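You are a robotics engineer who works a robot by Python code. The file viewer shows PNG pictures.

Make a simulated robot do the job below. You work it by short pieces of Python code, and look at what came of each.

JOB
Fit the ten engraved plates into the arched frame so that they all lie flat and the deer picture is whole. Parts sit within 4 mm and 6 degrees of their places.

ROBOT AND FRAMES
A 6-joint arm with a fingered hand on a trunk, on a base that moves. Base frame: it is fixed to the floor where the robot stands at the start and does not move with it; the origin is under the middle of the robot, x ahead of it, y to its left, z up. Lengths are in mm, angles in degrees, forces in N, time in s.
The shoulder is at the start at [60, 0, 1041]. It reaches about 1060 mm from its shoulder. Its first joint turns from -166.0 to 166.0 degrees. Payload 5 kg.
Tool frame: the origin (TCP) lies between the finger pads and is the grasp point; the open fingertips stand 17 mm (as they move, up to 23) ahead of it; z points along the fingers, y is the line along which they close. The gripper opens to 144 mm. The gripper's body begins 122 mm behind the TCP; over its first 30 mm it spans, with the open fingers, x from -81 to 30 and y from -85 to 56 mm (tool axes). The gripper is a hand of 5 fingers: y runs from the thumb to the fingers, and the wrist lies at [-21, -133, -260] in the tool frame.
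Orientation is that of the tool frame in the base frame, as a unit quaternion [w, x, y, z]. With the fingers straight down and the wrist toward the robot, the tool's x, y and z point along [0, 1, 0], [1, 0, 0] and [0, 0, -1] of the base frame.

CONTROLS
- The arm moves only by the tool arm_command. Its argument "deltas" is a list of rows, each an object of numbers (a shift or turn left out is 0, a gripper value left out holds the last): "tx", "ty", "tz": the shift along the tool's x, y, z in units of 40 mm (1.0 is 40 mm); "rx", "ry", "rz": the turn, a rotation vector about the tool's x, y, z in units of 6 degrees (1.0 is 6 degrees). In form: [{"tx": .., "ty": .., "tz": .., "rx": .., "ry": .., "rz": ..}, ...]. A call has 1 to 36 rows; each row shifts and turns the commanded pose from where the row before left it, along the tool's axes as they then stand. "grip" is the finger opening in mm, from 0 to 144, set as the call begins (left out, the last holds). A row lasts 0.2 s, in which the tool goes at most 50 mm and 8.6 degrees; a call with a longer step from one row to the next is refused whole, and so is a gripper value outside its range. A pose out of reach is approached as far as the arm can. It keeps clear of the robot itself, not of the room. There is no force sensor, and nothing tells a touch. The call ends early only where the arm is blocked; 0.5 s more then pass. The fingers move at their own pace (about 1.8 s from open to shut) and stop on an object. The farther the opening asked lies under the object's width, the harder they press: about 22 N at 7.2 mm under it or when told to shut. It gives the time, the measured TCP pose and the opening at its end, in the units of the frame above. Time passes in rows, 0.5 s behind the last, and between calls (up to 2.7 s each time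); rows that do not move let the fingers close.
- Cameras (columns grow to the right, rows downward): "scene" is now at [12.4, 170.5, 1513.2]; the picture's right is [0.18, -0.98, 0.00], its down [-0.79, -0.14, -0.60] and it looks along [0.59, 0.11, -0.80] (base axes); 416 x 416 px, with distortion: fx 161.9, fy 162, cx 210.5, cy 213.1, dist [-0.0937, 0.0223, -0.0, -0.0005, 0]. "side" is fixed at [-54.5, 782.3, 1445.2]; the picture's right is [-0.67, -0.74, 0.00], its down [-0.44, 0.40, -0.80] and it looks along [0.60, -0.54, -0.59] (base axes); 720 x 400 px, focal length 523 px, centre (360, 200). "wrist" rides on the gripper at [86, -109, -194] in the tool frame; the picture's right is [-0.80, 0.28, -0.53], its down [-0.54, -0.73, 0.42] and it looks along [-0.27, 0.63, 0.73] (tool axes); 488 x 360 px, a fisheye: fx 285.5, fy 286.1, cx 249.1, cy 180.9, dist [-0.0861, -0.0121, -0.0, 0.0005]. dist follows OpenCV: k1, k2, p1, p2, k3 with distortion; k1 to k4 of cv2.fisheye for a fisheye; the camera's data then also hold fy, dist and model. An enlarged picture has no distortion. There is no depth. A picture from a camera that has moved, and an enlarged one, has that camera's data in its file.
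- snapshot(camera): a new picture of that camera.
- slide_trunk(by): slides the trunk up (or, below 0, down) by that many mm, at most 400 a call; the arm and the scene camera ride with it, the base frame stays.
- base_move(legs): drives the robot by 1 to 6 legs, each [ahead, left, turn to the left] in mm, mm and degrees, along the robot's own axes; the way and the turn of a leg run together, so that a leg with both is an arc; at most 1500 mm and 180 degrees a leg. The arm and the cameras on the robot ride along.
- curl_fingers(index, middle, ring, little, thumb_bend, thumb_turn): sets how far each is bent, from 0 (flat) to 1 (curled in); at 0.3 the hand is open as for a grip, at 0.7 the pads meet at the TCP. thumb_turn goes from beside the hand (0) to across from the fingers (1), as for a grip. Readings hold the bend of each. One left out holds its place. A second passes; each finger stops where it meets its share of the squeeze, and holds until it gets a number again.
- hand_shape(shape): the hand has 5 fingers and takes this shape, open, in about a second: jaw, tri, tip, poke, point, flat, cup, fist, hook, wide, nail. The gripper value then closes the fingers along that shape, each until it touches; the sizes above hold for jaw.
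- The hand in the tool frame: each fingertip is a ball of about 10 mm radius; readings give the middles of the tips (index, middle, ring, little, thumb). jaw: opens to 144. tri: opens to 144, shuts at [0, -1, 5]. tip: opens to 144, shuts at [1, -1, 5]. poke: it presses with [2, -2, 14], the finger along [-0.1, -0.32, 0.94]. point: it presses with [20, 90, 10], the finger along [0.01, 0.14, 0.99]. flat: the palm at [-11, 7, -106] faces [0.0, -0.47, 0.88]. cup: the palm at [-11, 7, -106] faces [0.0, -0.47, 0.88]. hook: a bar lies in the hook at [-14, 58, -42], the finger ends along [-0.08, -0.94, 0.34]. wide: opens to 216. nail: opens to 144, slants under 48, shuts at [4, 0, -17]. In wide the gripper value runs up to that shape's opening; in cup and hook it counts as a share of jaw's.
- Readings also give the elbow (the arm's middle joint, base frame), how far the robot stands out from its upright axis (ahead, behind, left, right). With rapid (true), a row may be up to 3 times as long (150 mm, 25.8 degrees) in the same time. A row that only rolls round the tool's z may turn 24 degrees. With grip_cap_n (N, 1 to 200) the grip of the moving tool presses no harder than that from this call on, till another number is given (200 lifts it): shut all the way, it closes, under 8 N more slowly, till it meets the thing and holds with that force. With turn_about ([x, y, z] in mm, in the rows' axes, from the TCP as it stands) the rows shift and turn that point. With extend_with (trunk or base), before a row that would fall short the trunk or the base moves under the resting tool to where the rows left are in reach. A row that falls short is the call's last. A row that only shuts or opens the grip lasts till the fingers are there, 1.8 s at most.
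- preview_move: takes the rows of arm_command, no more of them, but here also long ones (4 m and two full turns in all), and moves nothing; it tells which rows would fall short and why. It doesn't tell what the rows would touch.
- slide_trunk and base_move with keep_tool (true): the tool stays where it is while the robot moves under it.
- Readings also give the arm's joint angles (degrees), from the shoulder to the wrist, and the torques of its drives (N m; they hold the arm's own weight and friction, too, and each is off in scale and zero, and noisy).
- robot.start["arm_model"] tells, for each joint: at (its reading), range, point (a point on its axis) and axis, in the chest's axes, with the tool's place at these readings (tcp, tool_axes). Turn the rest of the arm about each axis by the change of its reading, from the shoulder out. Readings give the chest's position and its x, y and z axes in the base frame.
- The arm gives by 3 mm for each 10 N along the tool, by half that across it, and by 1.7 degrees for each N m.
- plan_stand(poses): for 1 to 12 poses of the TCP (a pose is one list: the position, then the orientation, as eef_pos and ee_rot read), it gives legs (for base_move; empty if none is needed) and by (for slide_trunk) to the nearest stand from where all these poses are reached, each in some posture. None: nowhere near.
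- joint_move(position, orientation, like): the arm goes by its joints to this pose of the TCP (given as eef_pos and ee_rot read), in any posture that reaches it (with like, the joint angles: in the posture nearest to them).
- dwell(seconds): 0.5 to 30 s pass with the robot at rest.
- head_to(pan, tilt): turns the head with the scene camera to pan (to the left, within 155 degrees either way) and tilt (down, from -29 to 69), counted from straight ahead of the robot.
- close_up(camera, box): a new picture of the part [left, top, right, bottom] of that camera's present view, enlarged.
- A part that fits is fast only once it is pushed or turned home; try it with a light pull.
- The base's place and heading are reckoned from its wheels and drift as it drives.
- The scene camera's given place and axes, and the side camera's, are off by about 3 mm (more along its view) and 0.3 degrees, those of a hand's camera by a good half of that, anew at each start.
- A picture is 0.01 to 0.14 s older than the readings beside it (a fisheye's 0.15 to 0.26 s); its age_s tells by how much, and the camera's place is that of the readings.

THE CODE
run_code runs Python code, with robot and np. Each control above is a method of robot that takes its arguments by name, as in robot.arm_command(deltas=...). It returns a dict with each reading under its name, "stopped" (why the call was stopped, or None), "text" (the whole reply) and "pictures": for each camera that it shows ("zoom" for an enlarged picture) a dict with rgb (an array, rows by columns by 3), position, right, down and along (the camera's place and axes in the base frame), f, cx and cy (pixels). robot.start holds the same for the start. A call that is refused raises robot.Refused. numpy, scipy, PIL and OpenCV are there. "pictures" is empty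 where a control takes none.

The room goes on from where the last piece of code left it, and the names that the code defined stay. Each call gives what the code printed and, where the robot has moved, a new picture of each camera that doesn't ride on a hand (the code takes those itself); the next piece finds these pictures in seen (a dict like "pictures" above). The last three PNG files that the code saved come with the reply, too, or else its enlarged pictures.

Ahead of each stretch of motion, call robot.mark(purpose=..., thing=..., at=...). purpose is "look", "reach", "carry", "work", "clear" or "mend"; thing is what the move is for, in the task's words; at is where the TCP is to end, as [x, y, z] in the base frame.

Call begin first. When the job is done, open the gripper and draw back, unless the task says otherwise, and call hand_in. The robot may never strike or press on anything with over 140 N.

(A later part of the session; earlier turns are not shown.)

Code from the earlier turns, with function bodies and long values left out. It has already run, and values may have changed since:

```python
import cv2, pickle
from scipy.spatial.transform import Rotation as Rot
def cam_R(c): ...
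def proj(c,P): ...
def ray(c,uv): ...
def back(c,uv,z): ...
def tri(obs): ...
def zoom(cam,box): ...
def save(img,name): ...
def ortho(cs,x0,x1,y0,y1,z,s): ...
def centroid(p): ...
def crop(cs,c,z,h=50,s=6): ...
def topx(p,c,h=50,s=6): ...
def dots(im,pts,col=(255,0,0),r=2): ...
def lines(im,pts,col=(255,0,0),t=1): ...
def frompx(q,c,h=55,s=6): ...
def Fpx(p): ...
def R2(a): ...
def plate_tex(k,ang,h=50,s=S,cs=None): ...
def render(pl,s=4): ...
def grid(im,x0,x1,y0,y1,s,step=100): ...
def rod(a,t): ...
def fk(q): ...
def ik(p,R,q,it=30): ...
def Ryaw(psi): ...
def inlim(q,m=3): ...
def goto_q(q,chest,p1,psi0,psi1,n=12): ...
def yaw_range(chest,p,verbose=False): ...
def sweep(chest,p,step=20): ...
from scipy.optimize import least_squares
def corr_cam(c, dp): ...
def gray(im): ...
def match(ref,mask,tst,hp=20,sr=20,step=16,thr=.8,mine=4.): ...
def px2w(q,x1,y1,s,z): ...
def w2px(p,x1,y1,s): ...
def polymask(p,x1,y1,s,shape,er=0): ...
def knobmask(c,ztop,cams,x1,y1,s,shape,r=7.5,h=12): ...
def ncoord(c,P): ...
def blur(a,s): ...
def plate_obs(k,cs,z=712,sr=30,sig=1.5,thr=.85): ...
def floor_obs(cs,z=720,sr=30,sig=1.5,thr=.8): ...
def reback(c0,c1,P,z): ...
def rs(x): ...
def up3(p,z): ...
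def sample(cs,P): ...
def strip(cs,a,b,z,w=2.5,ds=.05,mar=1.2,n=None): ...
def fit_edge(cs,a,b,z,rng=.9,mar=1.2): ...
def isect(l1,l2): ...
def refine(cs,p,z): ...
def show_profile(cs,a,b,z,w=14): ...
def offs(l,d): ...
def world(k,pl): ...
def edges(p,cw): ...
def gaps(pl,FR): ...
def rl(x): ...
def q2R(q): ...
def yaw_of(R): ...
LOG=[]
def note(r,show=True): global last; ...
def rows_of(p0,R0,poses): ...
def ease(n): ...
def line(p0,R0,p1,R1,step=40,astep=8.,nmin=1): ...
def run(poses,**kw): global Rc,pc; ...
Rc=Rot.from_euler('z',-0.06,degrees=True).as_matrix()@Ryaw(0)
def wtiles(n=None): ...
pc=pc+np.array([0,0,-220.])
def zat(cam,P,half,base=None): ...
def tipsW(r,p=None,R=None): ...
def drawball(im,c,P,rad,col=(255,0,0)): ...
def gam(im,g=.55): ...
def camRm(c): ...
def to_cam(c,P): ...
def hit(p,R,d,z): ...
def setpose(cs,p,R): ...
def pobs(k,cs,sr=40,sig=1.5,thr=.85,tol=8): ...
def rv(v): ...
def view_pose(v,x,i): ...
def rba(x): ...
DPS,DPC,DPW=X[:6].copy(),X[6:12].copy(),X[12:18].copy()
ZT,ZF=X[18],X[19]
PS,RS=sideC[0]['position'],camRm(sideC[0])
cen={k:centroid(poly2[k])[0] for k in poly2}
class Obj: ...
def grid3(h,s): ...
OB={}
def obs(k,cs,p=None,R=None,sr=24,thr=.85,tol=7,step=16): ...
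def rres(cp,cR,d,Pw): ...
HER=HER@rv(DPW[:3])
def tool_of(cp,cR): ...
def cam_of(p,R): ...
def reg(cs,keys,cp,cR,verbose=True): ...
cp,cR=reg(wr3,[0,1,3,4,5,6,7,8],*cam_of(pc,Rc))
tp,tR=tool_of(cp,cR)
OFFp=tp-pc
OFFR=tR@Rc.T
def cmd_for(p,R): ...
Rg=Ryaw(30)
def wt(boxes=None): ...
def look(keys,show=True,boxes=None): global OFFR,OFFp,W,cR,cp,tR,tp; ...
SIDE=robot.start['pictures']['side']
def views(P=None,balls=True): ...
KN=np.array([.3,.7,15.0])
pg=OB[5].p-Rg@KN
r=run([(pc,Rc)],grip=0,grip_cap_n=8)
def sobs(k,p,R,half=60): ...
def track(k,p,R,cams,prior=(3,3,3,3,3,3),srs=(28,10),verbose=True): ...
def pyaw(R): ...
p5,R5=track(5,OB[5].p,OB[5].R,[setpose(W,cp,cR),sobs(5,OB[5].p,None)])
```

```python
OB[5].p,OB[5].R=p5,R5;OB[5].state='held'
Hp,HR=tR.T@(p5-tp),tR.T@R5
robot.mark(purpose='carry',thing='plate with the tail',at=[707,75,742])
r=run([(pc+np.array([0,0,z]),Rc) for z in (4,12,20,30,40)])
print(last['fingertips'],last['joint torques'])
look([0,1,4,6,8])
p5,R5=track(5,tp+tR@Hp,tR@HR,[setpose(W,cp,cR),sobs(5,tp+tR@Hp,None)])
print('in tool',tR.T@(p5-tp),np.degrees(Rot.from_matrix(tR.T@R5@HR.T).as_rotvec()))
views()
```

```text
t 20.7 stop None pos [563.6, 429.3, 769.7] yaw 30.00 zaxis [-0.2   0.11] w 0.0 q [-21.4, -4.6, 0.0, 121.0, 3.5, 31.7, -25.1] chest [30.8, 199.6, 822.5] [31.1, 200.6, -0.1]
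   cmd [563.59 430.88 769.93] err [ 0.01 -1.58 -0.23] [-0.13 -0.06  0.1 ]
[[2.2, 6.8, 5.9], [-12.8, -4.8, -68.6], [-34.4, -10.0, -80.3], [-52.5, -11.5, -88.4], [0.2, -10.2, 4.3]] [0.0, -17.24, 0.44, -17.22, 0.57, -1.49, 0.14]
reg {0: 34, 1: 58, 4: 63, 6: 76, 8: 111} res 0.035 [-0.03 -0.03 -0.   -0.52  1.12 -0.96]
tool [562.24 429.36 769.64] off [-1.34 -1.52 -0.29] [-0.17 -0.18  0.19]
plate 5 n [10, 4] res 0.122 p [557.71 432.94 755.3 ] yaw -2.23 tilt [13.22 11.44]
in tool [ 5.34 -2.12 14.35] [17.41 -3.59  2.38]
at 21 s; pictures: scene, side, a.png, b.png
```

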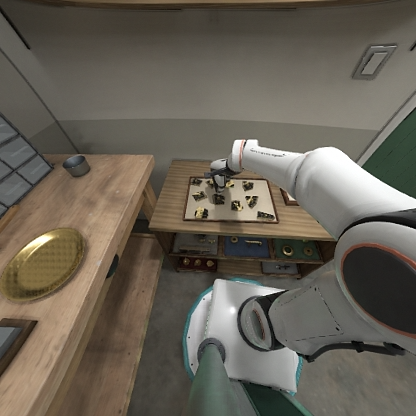

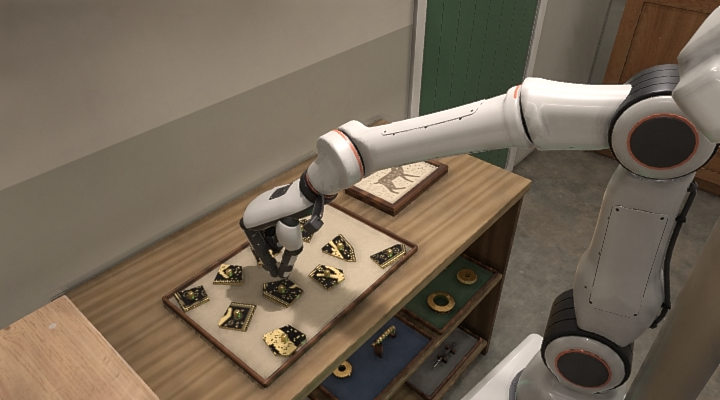

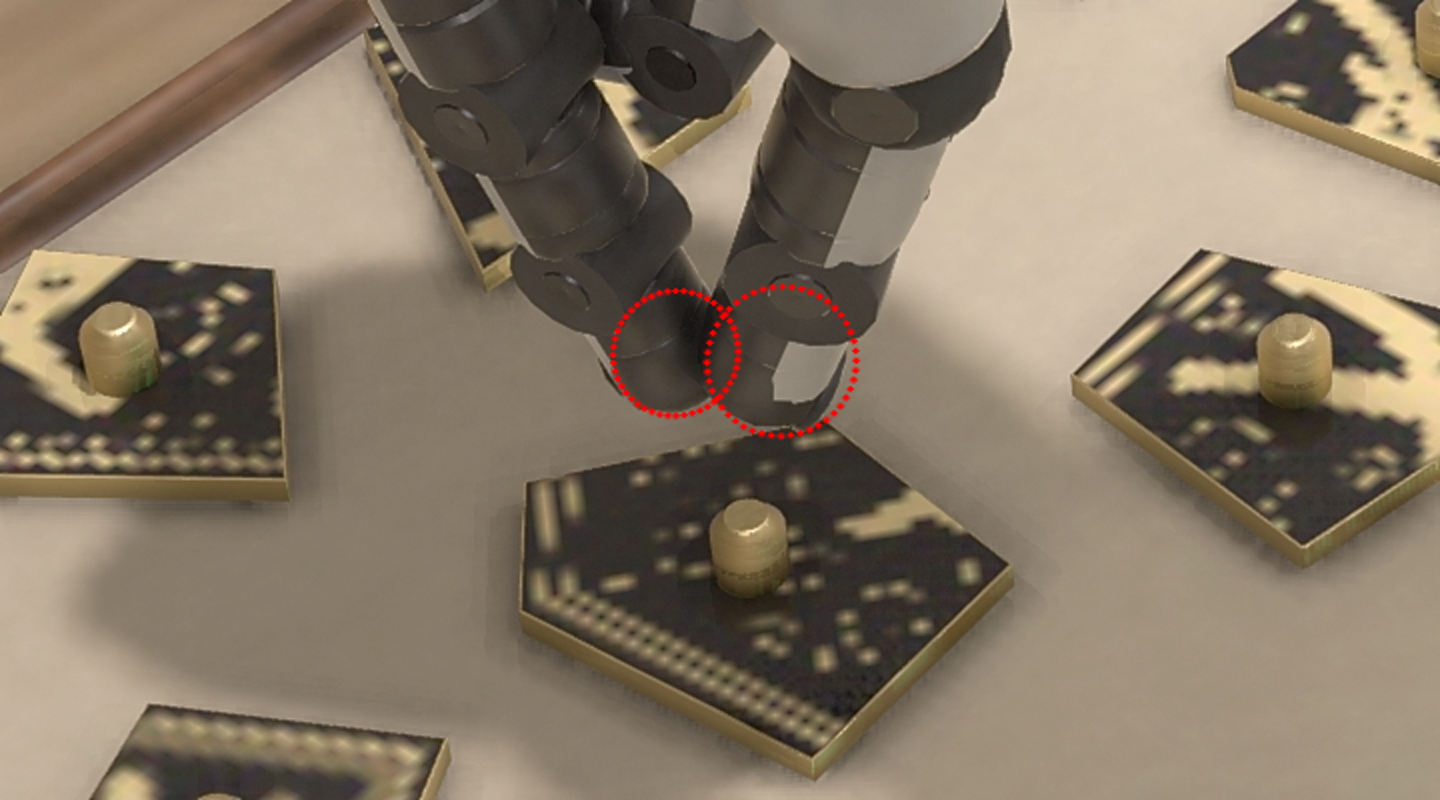

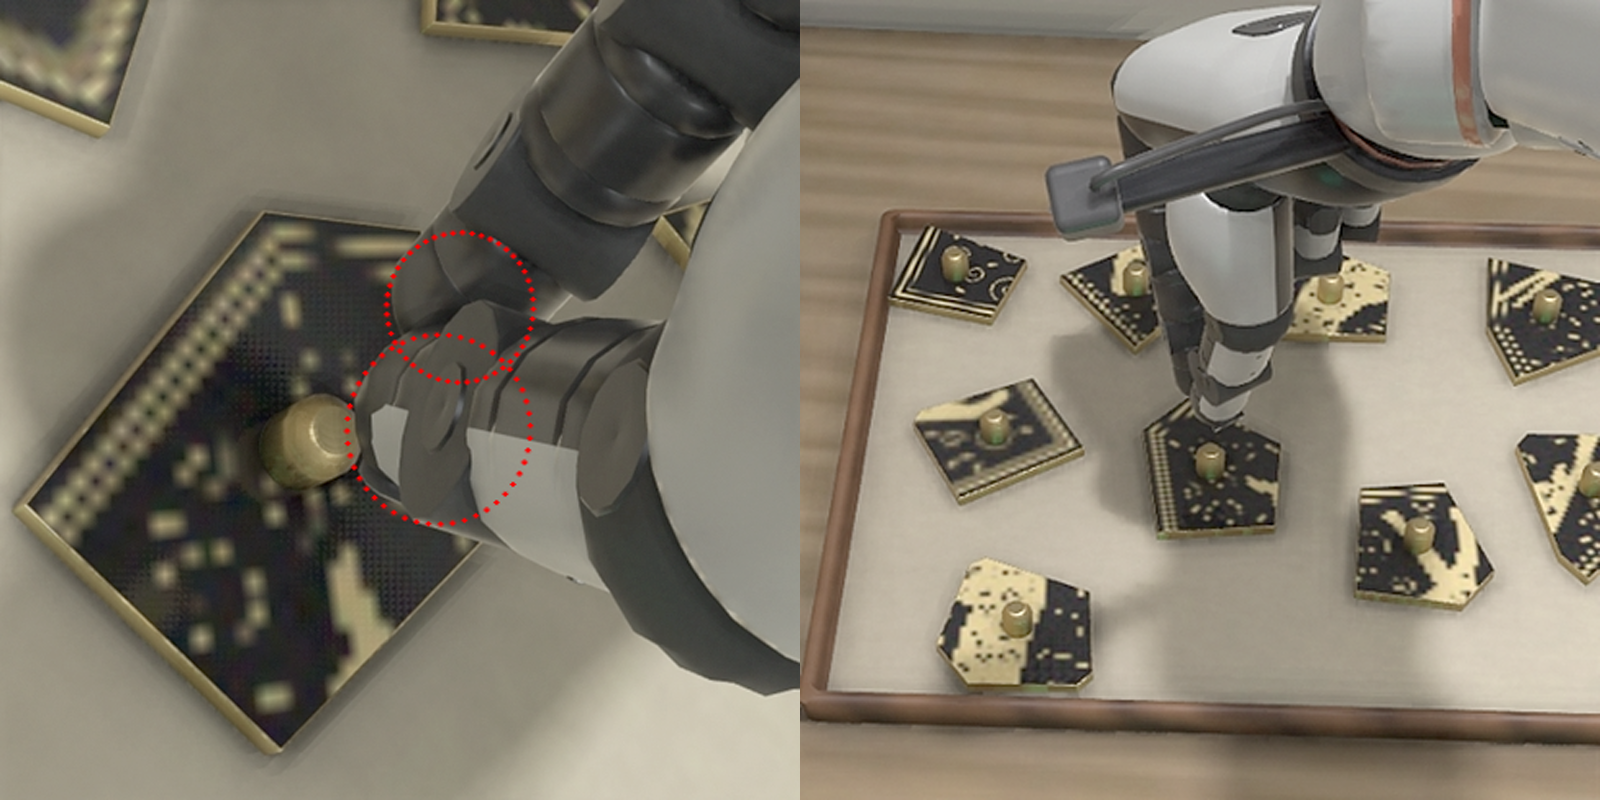

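```python
OB[5].state='tray'
OB[5].p,OB[5].R=track(5,OB[5].p,OB[5].R,[setpose(W,cp,cR),sobs(5,OB[5].p,None)])
robot.mark(purpose='mend',thing='knob of the plate with the tail',at=[563,428,712])
r=note(robot.hand_shape(shape='nail'));print(r['fingertips'])
r=run([(pc,Rc)],grip=22,grip_cap_n=5);print(r['text'])
look([0,1,4,5,6,8])
views(tp+tR@np.array([0,0,-10.]))
save(robot.snapshot(camera='wrist')['pictures']['wrist']['rgb'],'c.png')
```

```text
plate 5 n [188, 232] res 0.018 p [563.49 428.26 714.39] yaw 0.10 tilt [0.06 0.08]
t 21.8 stop None pos [563.5, 429.3, 769.4] yaw 30.00 zaxis [-0.2   0.11] w 135.1 q [-21.4, -4.6, 0.0, 121.0, 3.5, 31.8, -25.2] chest [30.8, 199.6, 822.5] [31.2, 200.6, -0.1]
[[0.2, 75.6, 5.9], [-11.7, -6.0, -68.6], [-35.2, -10.2, -81.1], [-52.2, -10.2, -91.2], [1.0, -77.4, 4.5]]
t 24.6 stop None pos [563.5, 429.3, 769.5] yaw 30.00 zaxis [-0.2   0.11] w 23.1 q [-21.4, -4.6, 0.0, 121.0, 3.5, 31.7, -25.1] chest [30.8, 199.6, 822.5] [31.2, 200.6, -0.1]
   cmd [563.59 430.88 769.93] err [-0.09 -1.58 -0.43] [-0.13 -0.06  0.1 ]
time: 24.6
eef_pos: [563.5, 429.3, 769.5]
ee_rot: [-0.002, 0.5, 0.866, 0.0]
width: 23.1
shape: nail
bend: [0.72, 0.93, 0.95, 0.96, 0.49, 1.0]
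fingertips: [[4.1, 21.0, -15.9], [-11.2, -4.4, -66.7], [-35.5, -9.8, -79.0], [-52.0, -11.9, -88.0], [3.7, -21.3, -18.1]]
joint angles: [-21.4, -4.6, 0.0, 121.0, 3.5, 31.7, -25.1]
joint torques: [0.39, -17.47, 0.31, -16.99, 0.51, -1.62, 0.18]
elbow: [100.7, 202.0, 1178.2]
joints allow a turn about the tool's z of: [0.0, 0.0]
trunk travel left (down, up): [-230.0, 360.0]
robot x, y, heading: [31.2, 200.6, -0.1]
stands out: [608.0, 319.0, 319.0, 319.0]
chest position: [30.8, 199.6, 822.5]
chest axes: [[1.0, 0.001, -0.0006], [-0.001, 1.0, -0.0008], [0.0006, 0.0008, 1.0]]
head pan, tilt: [10.2, 53.0]
reg {0: 34, 1: 47, 4: 63, 5: 102, 6: 76, 8: 111} res 0.031 [ 0.01  0.05  0.02  0.1  -0.09 -0.15]
tool [562.18 429.35 769.37] off [-1.41 -1.53 -0.56] [-0.16 -0.13  0.21]
at 25 s; pictures: scene, side, a.png, b.png, c.png
```

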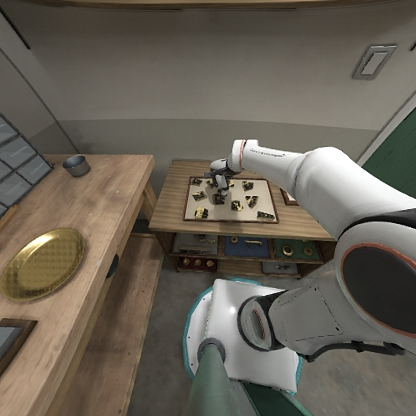

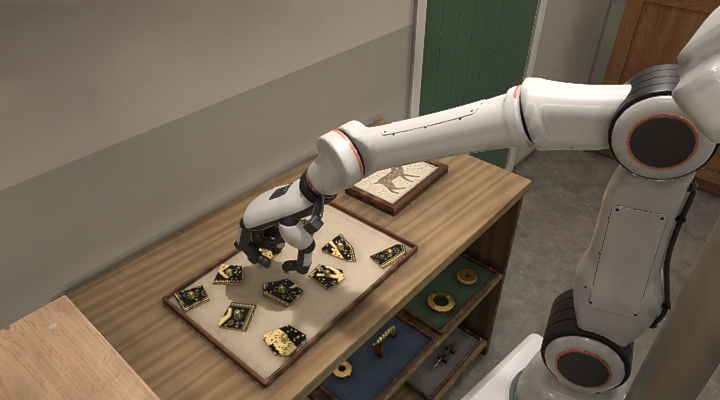

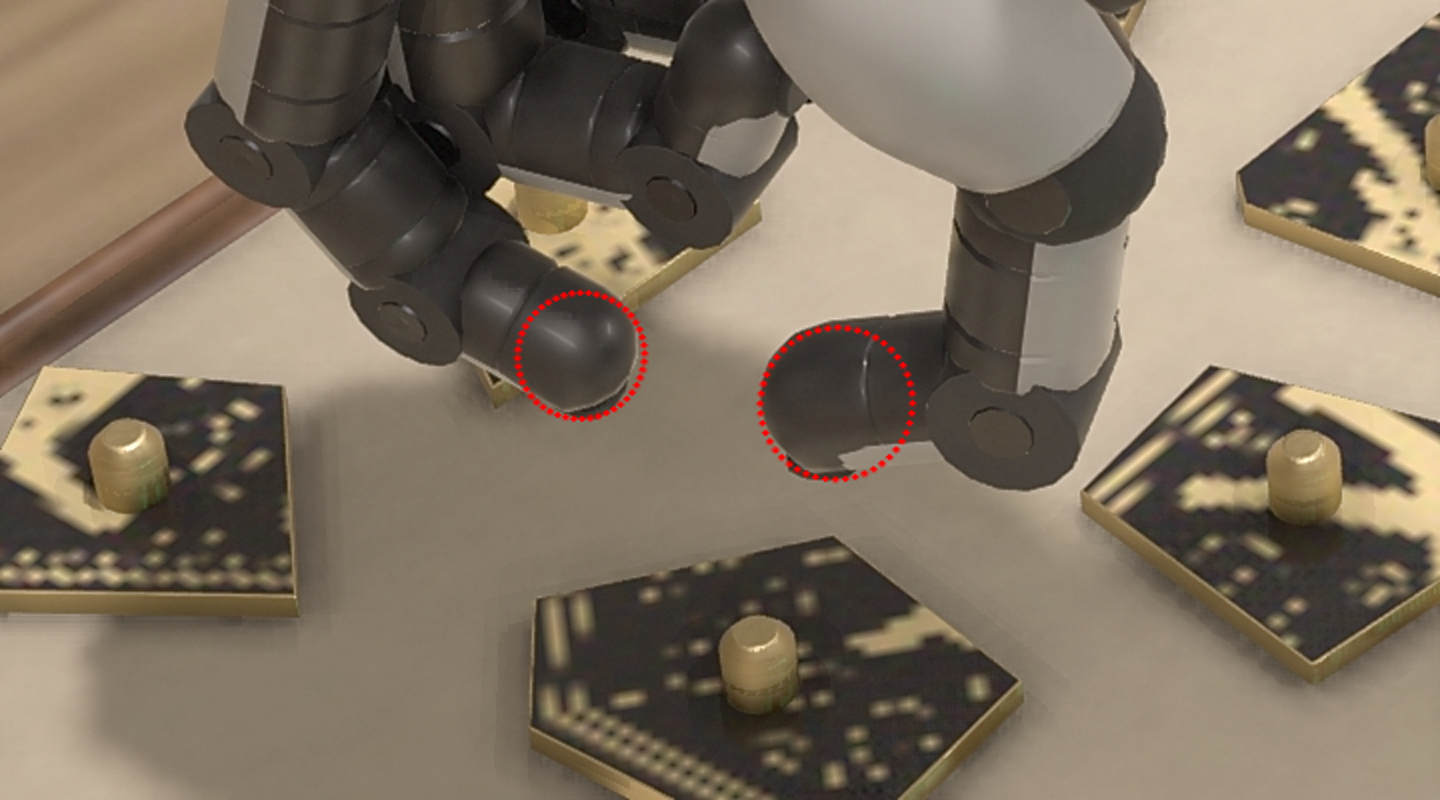

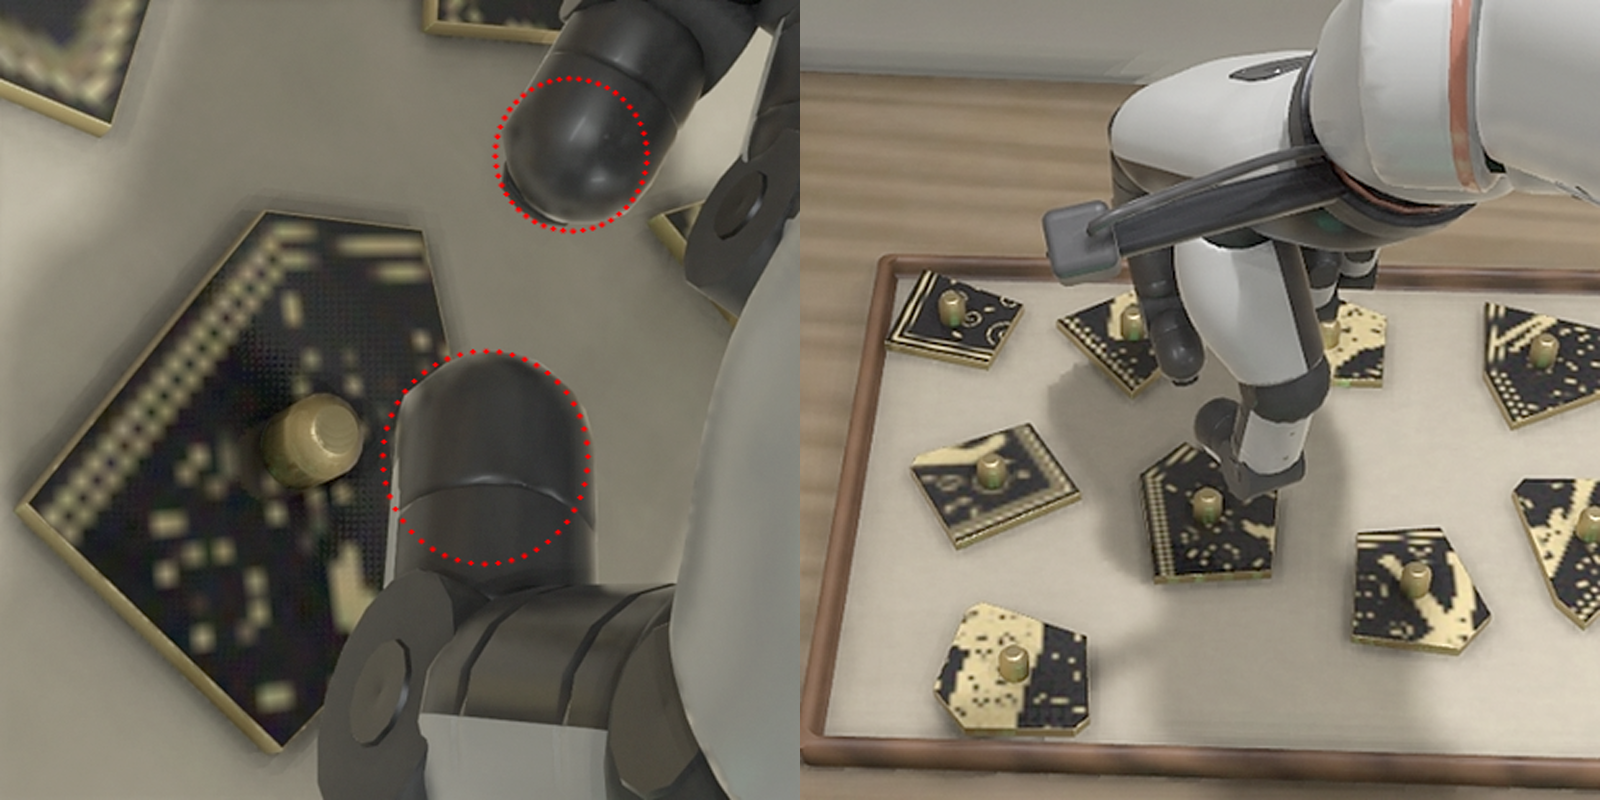

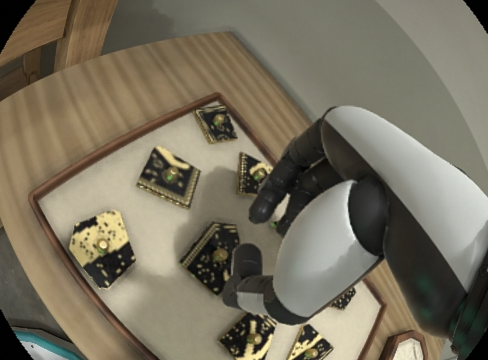

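```python
KN=np.array([3.8,.6,-7.8])
pg=OB[5].p-Rg@KN
r=run(line(pc,Rc,*cmd_for(pg,Rg),step=16));print(r['fingertips'],r['joint torques'])
look([0,1,4,5,6,8]);print('knob in tool',tR.T@(OB[5].p-tp))
views()
```

```text
t 26.3 stop None pos [565.4, 423.3, 706.7] yaw 30.00 zaxis [-0.2   0.11] w 22.5 q [-20.5, 0.3, 0.0, 125.5, 13.3, 21.5, -30.7] chest [30.9, 199.6, 822.5] [31.2, 200.6, -0.1]
   cmd [566.28 426.2  707.15] err [-0.88 -2.9  -0.45] [-0.04  0.07  0.21]
[[4.1, 21.0, -15.9], [-11.2, -4.4, -66.7], [-35.5, -9.8, -79.0], [-52.0, -11.9, -88.0], [3.7, -21.3, -18.1]] [0.33, -18.56, 0.33, -15.52, 0.51, -1.48, 0.13]
reg {0: 23, 1: 39, 4: 63, 5: 63, 6: 37, 8: 108} res 0.029 [-0.02  0.3   0.14  0.57 -1.23  1.83]
tool [564.46 423.71 707.7 ] off [-1.82 -2.49  0.55] [-0.18  0.18  0.35]
knob in tool [ 4.44  1.41 -6.68]
at 26 s; pictures: scene, side, a.png, b.png
```

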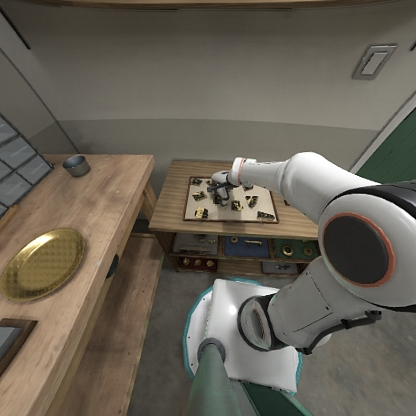

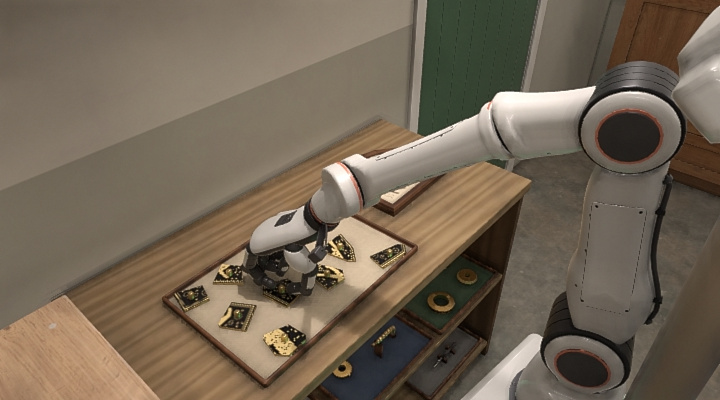

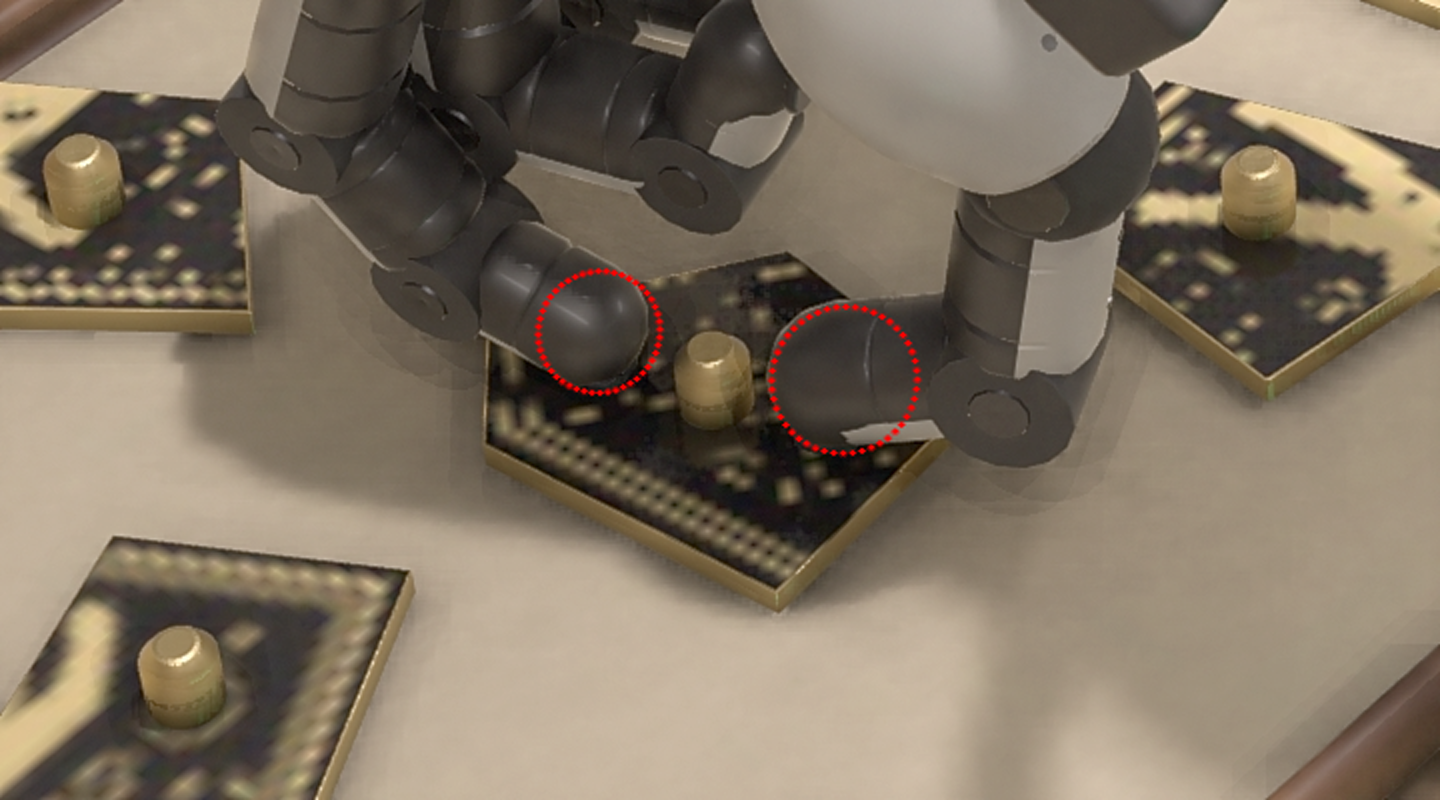

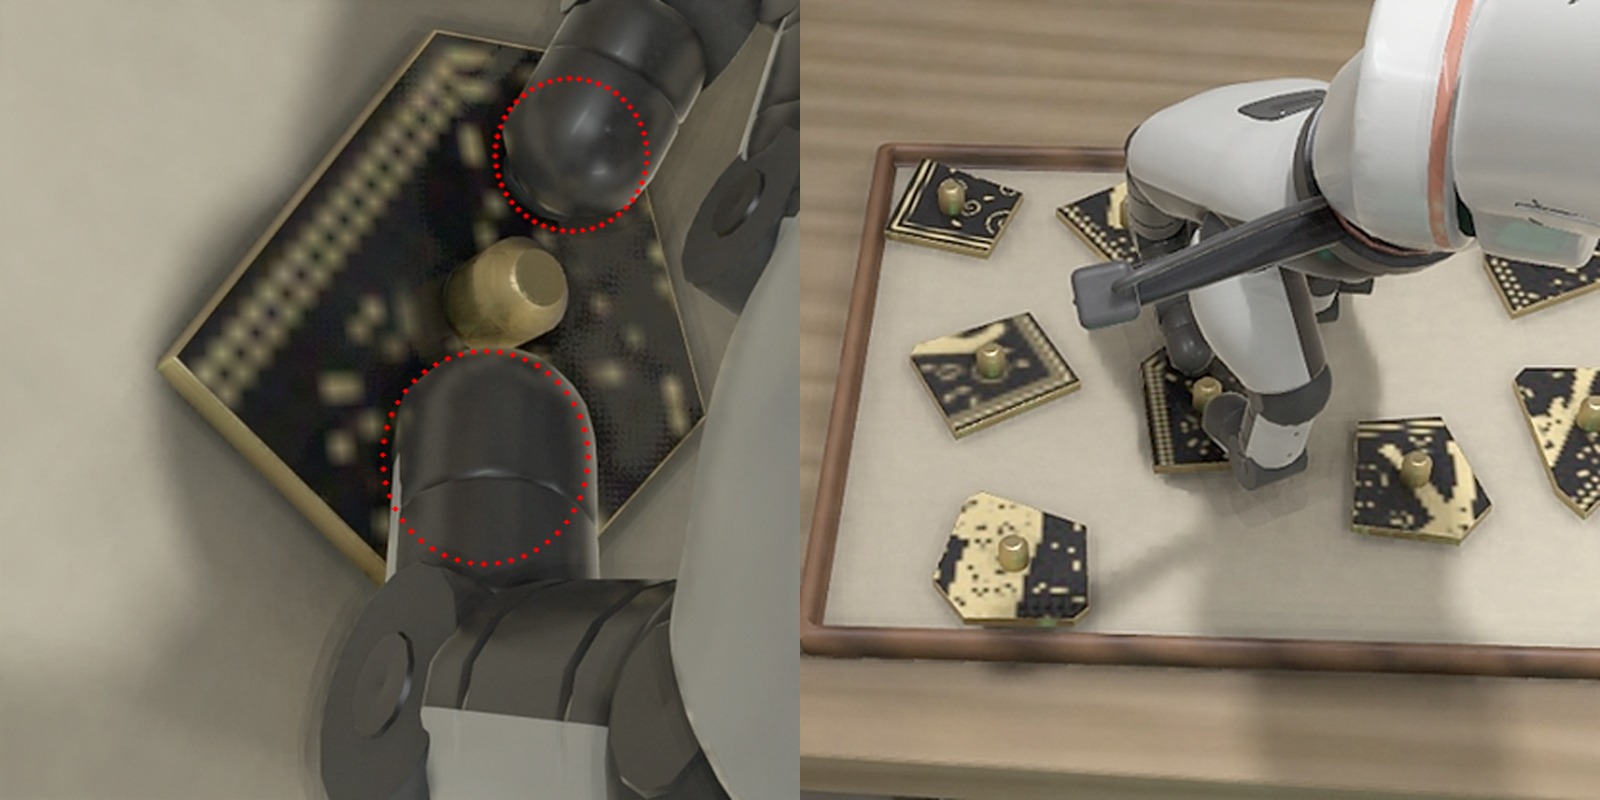

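```python
r=run([(pc+np.array([0,0,-1.5])+Rg@np.array([.5,.5,0]),Rc)]);print(r['fingertips'],r['joint torques'])
look([0,1,4,5,6,8]);print('knob in tool',tR.T@(OB[5].p-tp))
r=run([(pc,Rc)],grip=0,grip_cap_n=5);print(r['fingertips'],r['joint torques'],r['bend'])
look([0,1,4,6,8])
p5,R5=track(5,OB[5].p,OB[5].R,[setpose(W,cp,cR),sobs(5,OB[5].p,None)])
print('moved',p5-OB[5].p,'in tool',tR.T@(p5-tp))
views()
```

```text
t 26.8 stop None pos [566.1, 425.0, 706.0] yaw 30.00 zaxis [-0.14  0.21] w 22.5 q [-20.5, 0.4, 0.0, 125.5, 13.5, 21.3, -30.8] chest [30.8, 199.6, 822.6] [31.2, 200.6, -0.1]
   cmd [566.46 426.88 705.65] err [-0.36 -1.88  0.35] [0.05 0.01 0.21]
[[4.3, 20.7, -17.6], [-11.2, -4.4, -66.7], [-35.5, -9.8, -79.0], [-52.0, -11.9, -88.0], [3.7, -21.3, -18.1]] [0.38, -17.2, 0.52, -14.29, 0.33, -1.29, 0.01]
reg {0: 23, 1: 39, 4: 62, 5: 63, 6: 35, 8: 108} res 0.030 [ 0.08 -0.21 -0.04 -0.32 -0.67  0.18]
tool [565.   423.92 706.84] off [-1.46 -2.96  1.19] [-0.09 -0.03  0.31]
knob in tool [ 4.53  0.86 -7.54]
t 27.9 stop None pos [566.2, 424.9, 705.7] yaw 30.00 zaxis [-0.2   0.11] w 9.9 q [-20.5, 0.4, 0.0, 125.5, 13.6, 21.3, -30.8] chest [30.9, 199.6, 822.5] [31.2, 200.6, -0.1]
   cmd [566.46 426.88 705.65] err [-0.26 -1.98  0.05] [-0.04  0.07  0.21]
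[[5.1, 13.7, -16.9], [-11.8, -4.6, -69.5], [-36.3, -10.2, -79.5], [-51.9, -11.4, -89.2], [2.8, -16.7, -18.1]] [0.19, -17.68, 0.55, -14.97, 0.46, -1.33, 0.16] [0.74, 0.94, 0.96, 0.97, 0.51, 1.0]
reg {0: 25, 1: 37, 4: 63, 6: 37, 8: 105} res 0.026 [ 0.09 -0.05 -0.01  1.05  0.4  -0.04]
tool [566.23 424.6  706.9 ] off [-0.23 -2.29  1.25] [-0.01 -0.08  0.31]
plate 5 n [100, 99] res 0.022 p [563.08 428.01 714.36] yaw 0.06 tilt [-0.02  0.06]
moved [-0.41 -0.26 -0.03] in tool [ 4.55 -1.01 -7.45]
at 28 s; pictures: scene, side, a.png, b.png
```

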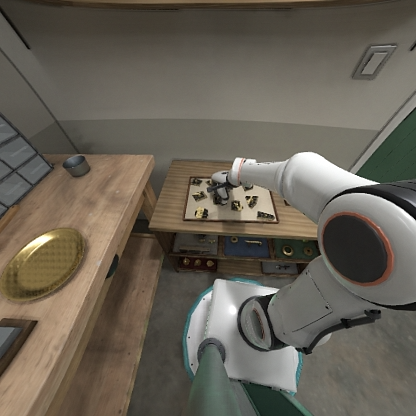

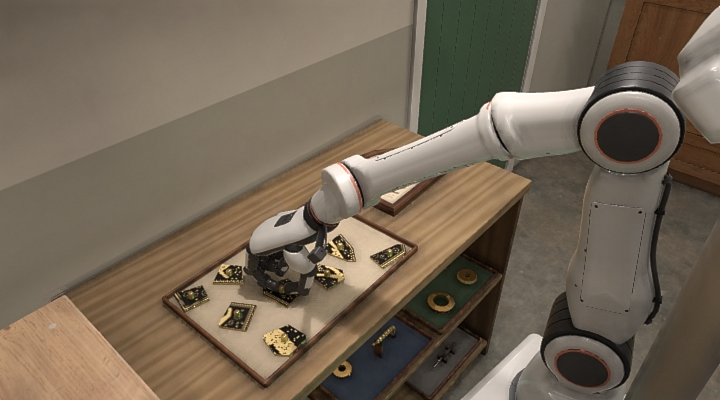

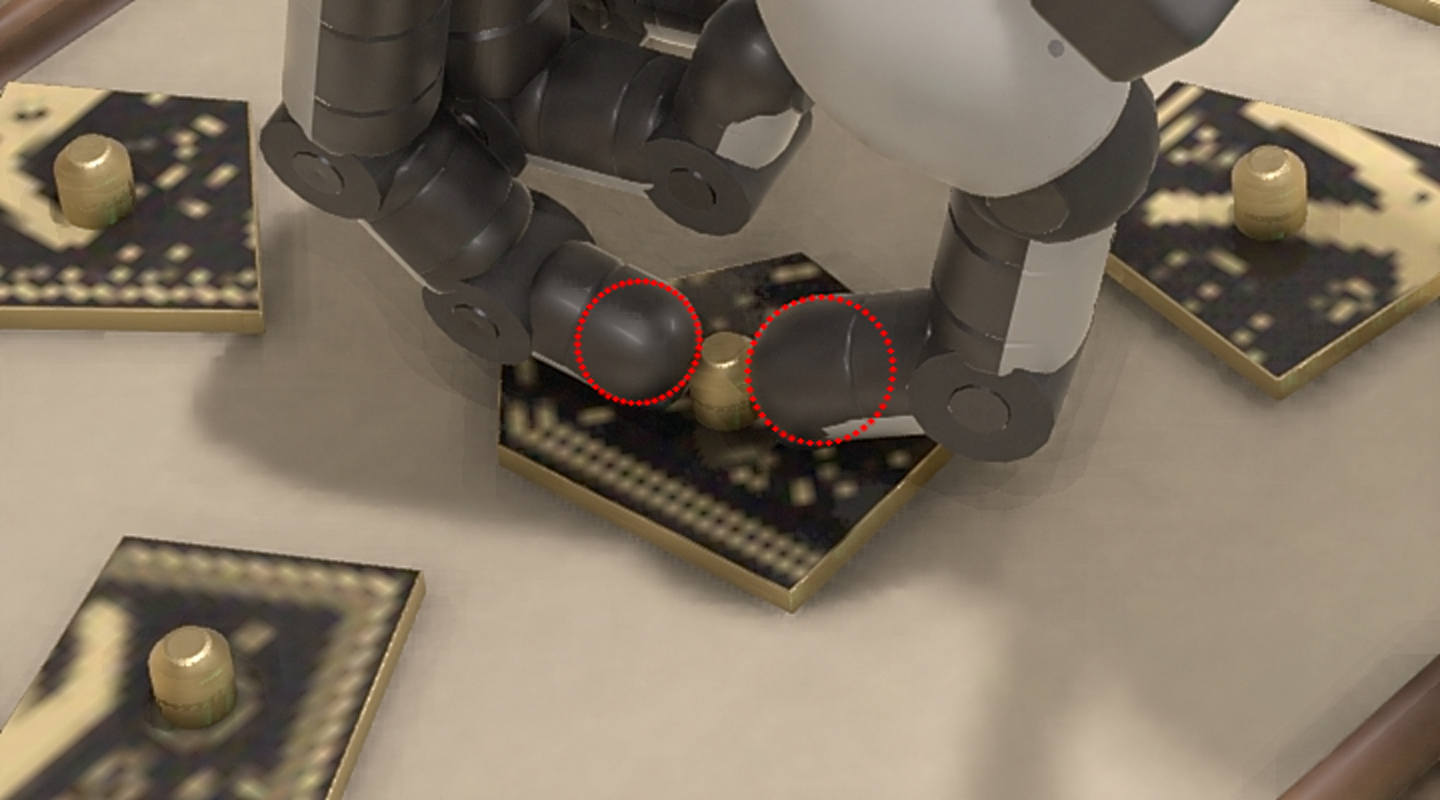

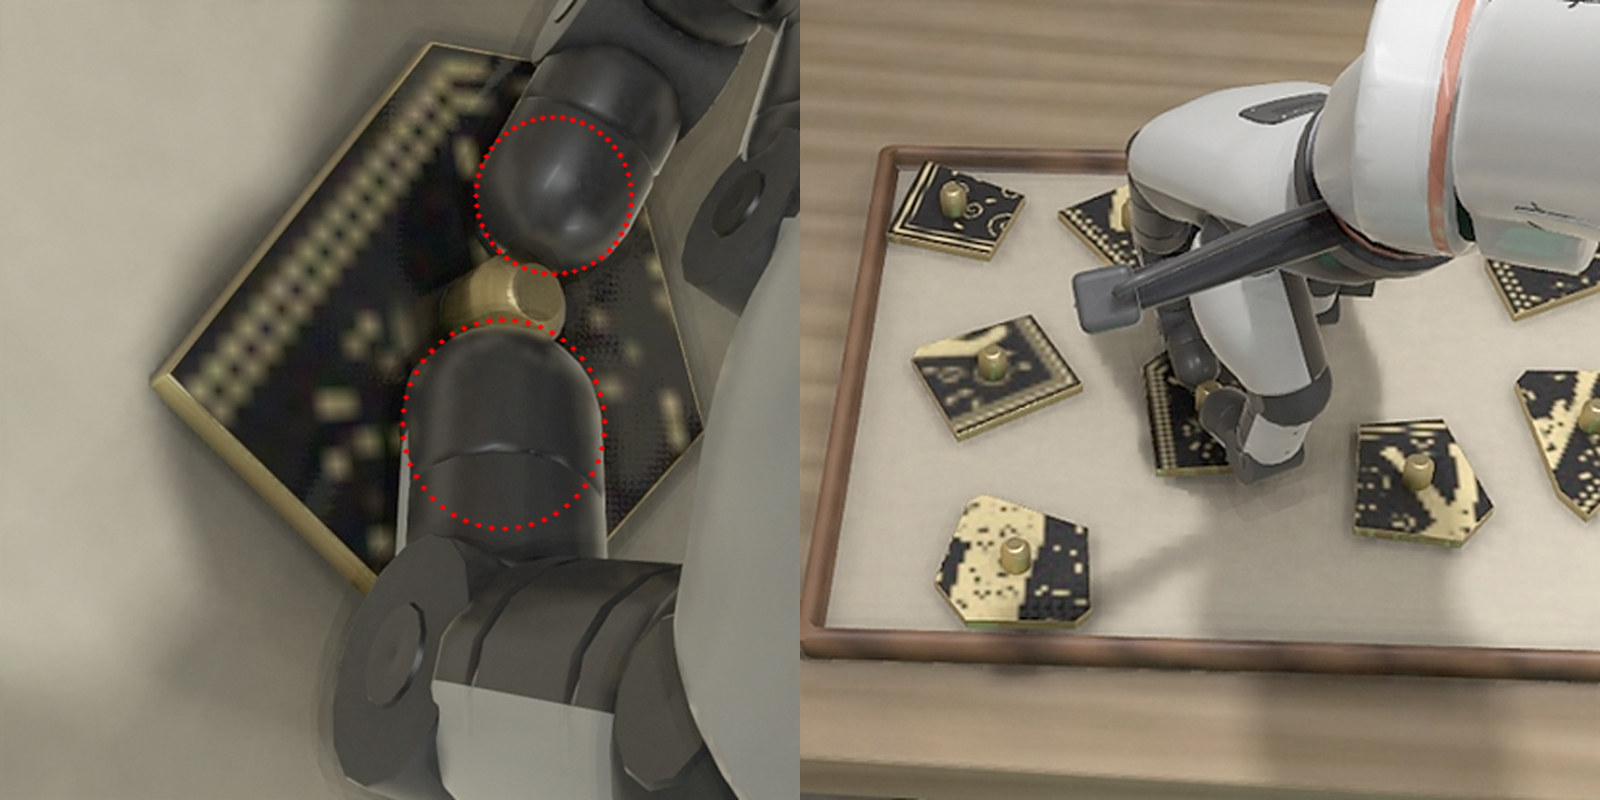

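```python
OB[5].p,OB[5].R=p5,R5
Hp,HR=tR.T@(p5-tp),tR.T@R5
robot.mark(purpose='carry',thing='plate with the tail',at=[707,75,720])
r=run([(pc+np.array([0,0,z]),Rc) for z in (4,11,19,27)])
print(last['fingertips'],last['joint torques'])
look([0,1,4,6,8])
if last['width']>5:
    p5,R5=track(5,tp+tR@Hp,tR@HR,[setpose(W,cp,cR),sobs(5,tp+tR@Hp,None)])
    print('in tool',tR.T@(p5-tp),np.degrees(Rot.from_matrix(tR.T@R5@HR.T).as_rotvec()))
views()
```

```text
t 29.2 stop None pos [566.9, 423.8, 731.8] yaw 30.00 zaxis [-0.2   0.11] w 0.1 q [-20.5, -1.7, 0.0, 123.7, 9.1, 25.7, -28.5] chest [30.9, 199.6, 822.5] [31.1, 200.6, -0.1]
   cmd [566.46 426.88 732.65] err [ 0.44 -3.08 -0.85] [-0.04  0.07  0.21]
[[4.3, 8.1, -14.8], [-12.8, -5.3, -68.5], [-35.5, -10.3, -79.2], [-51.3, -11.3, -88.0], [2.5, -11.2, -17.6]] [0.45, -18.0, 0.81, -16.71, 0.58, -1.46, 0.15]
reg {0: 34, 1: 46, 4: 63, 6: 64, 8: 103} res 0.030 [-0.08  0.07 -0.01 -0.16 -0.11 -2.08]
tool [565.82 424.19 731.67] off [-0.64 -2.7  -0.98] [-0.09 -0.01  0.29]
at 29 s; pictures: scene, side, a.png, b.png
```

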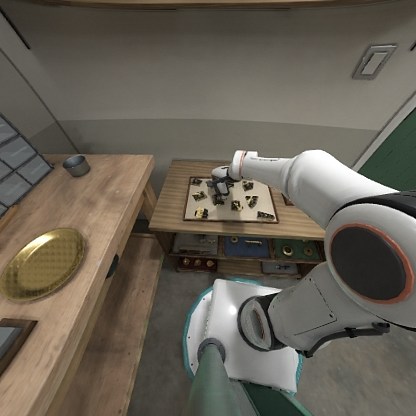

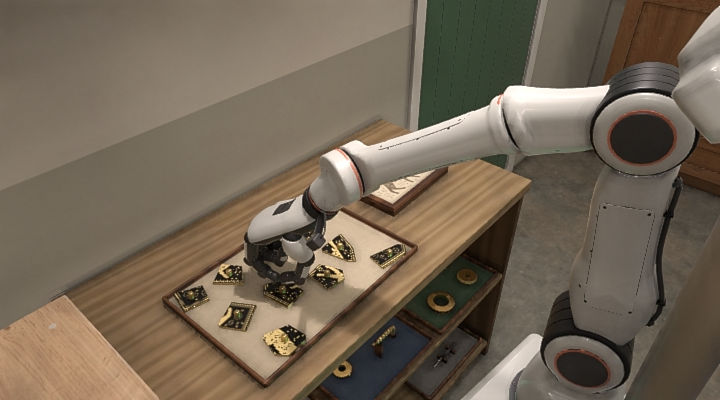

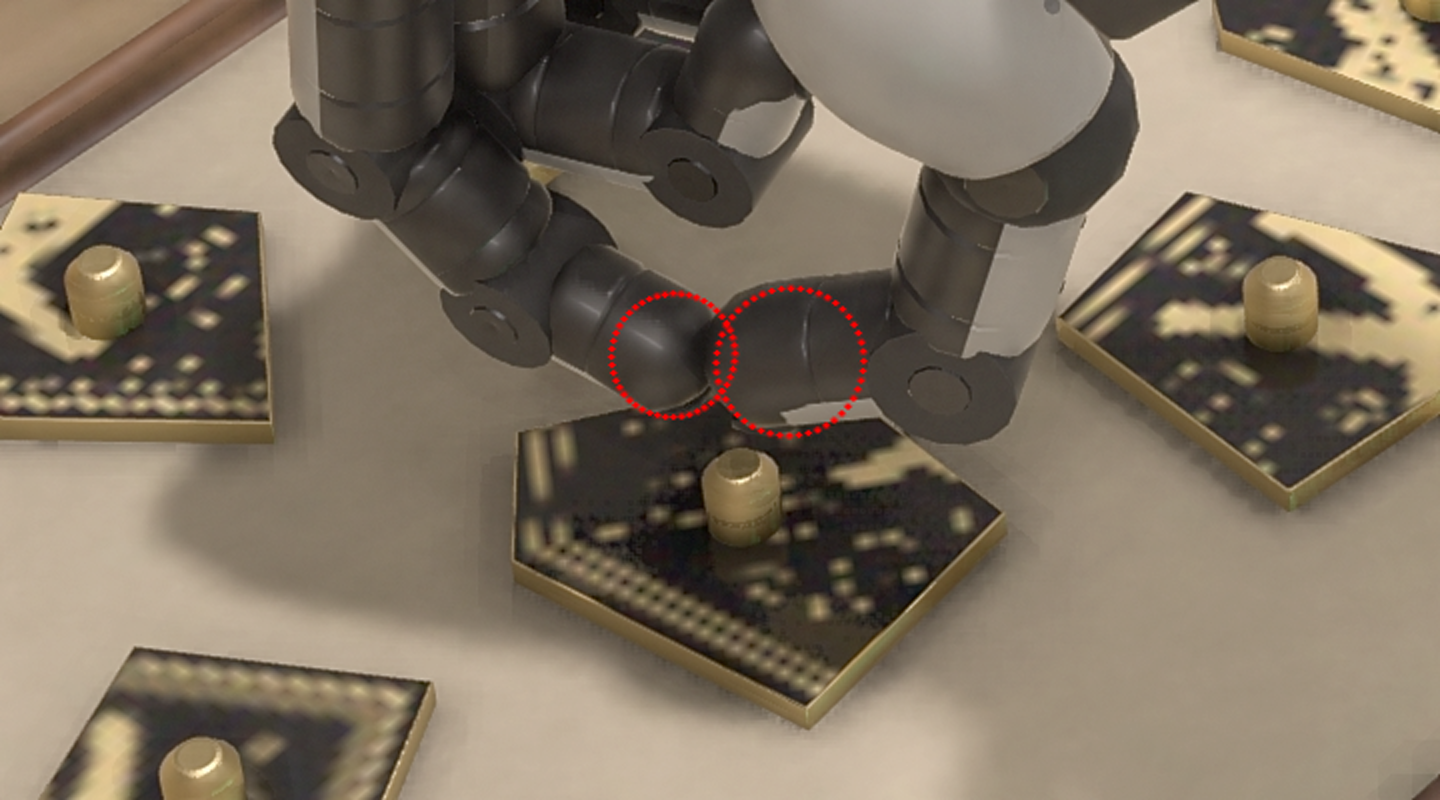

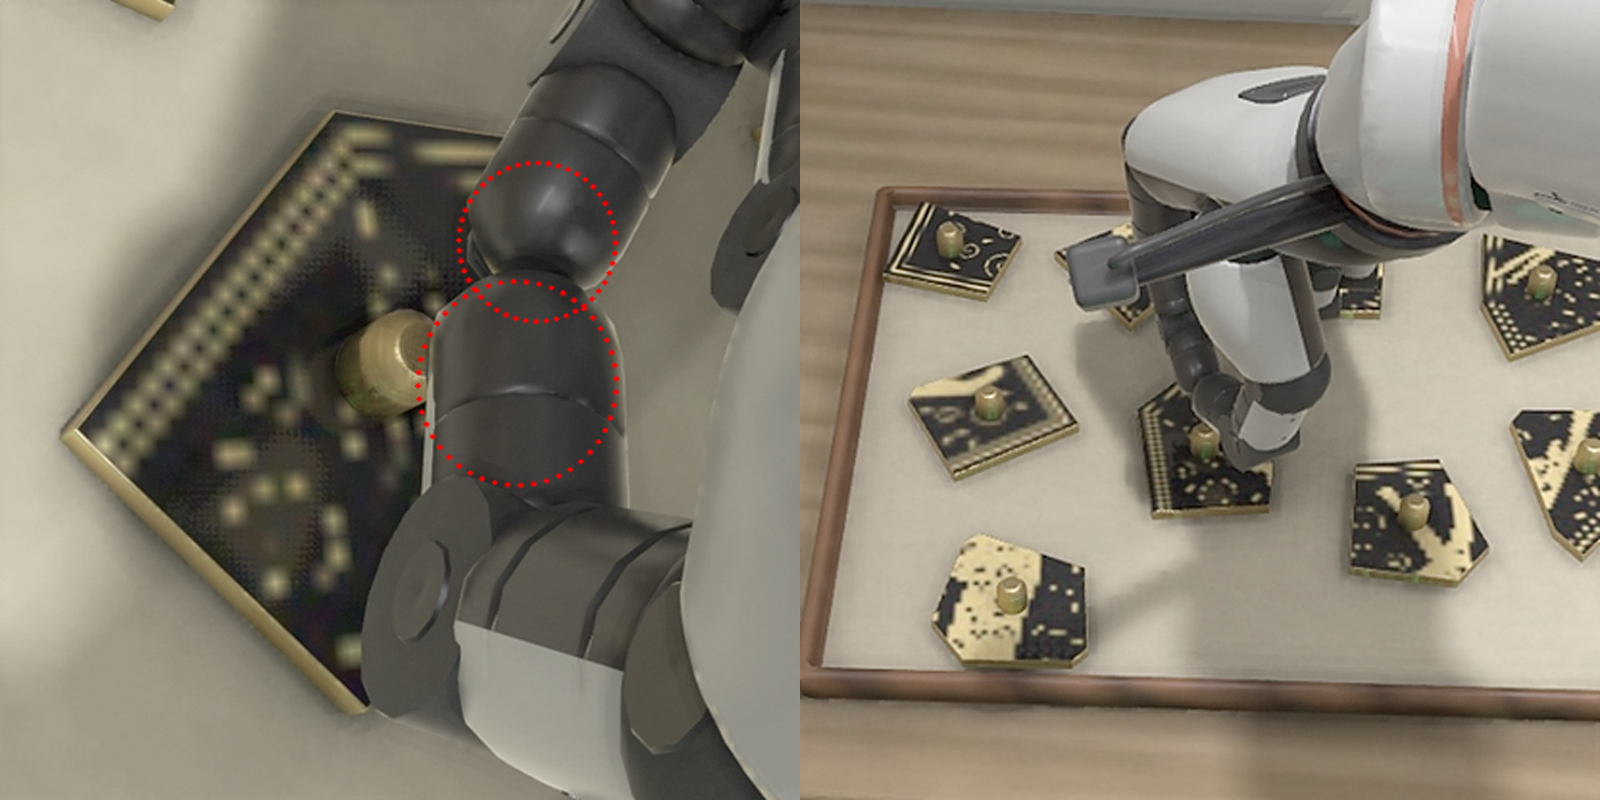

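```python
OB[5].p,OB[5].R=track(5,OB[5].p,OB[5].R,[setpose(W,cp,cR),sobs(5,OB[5].p,None)])
# knob seen on a vertical plane through its axis
def vview(cs,P,s=25,h=14):
    d=P-np.array(cs[0]['position']);el=np.degrees(np.arctan2(-d[2],np.hypot(*d[:2])));a=np.array([d[1],-d[0],0]);a/=np.linalg.norm(a)
    u=(np.arange(2*h*s)+.5)/s-h;v=22-(np.arange(30*s)+.5)/s
    Q=P+u[None,:,None]*a+v[:,None,None]*np.array([0,0,1.])
    im=gam(np.clip(sample(cs,Q),0,255),.7)
    for z in (0,6,12): cv2.line(im,(0,int((22-z)*s)),(60,int((22-z)*s)),(255,0,0),1)
    for x in (-6,6): cv2.line(im,(int((h+x)*s),0),(int((h+x)*s),im.shape[0]),(255,0,0),1)
    print('elev',el);return im
cw=setpose(W,cp,cR)
def wz(P,half=30):
    c=dict(robot.start['pictures']['wrist']);c=setpose([c],cp,cR)[0]
    return setpose([zat('wrist',P,half,c)],cp,cR)
ims=[vview(wz(OB[k].p+[0,0,6]),OB[k].p) for k in (0,4,8)]+[vview(sobs(3,OB[3].p,None),OB[3].p)]
save(np.vstack([np.hstack(ims[:2]),np.hstack(ims[2:])]),'a.png')
save(cv2.resize(gam(zoom('wrist',[220,195,280,255])['rgb'],.5),None,fx=2,fy=2),'b.png')
```

```text
plate 5 n [140, 208] res 0.025 p [561.71 428.12 714.36] yaw 0.25 tilt [0.06 0.1 ]
elev 38.817999295862684
elev 53.222083867631106
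elev 74.5603750329668
elev 39.63563877516252
at 29 s; pictures: a.png, b.png
```

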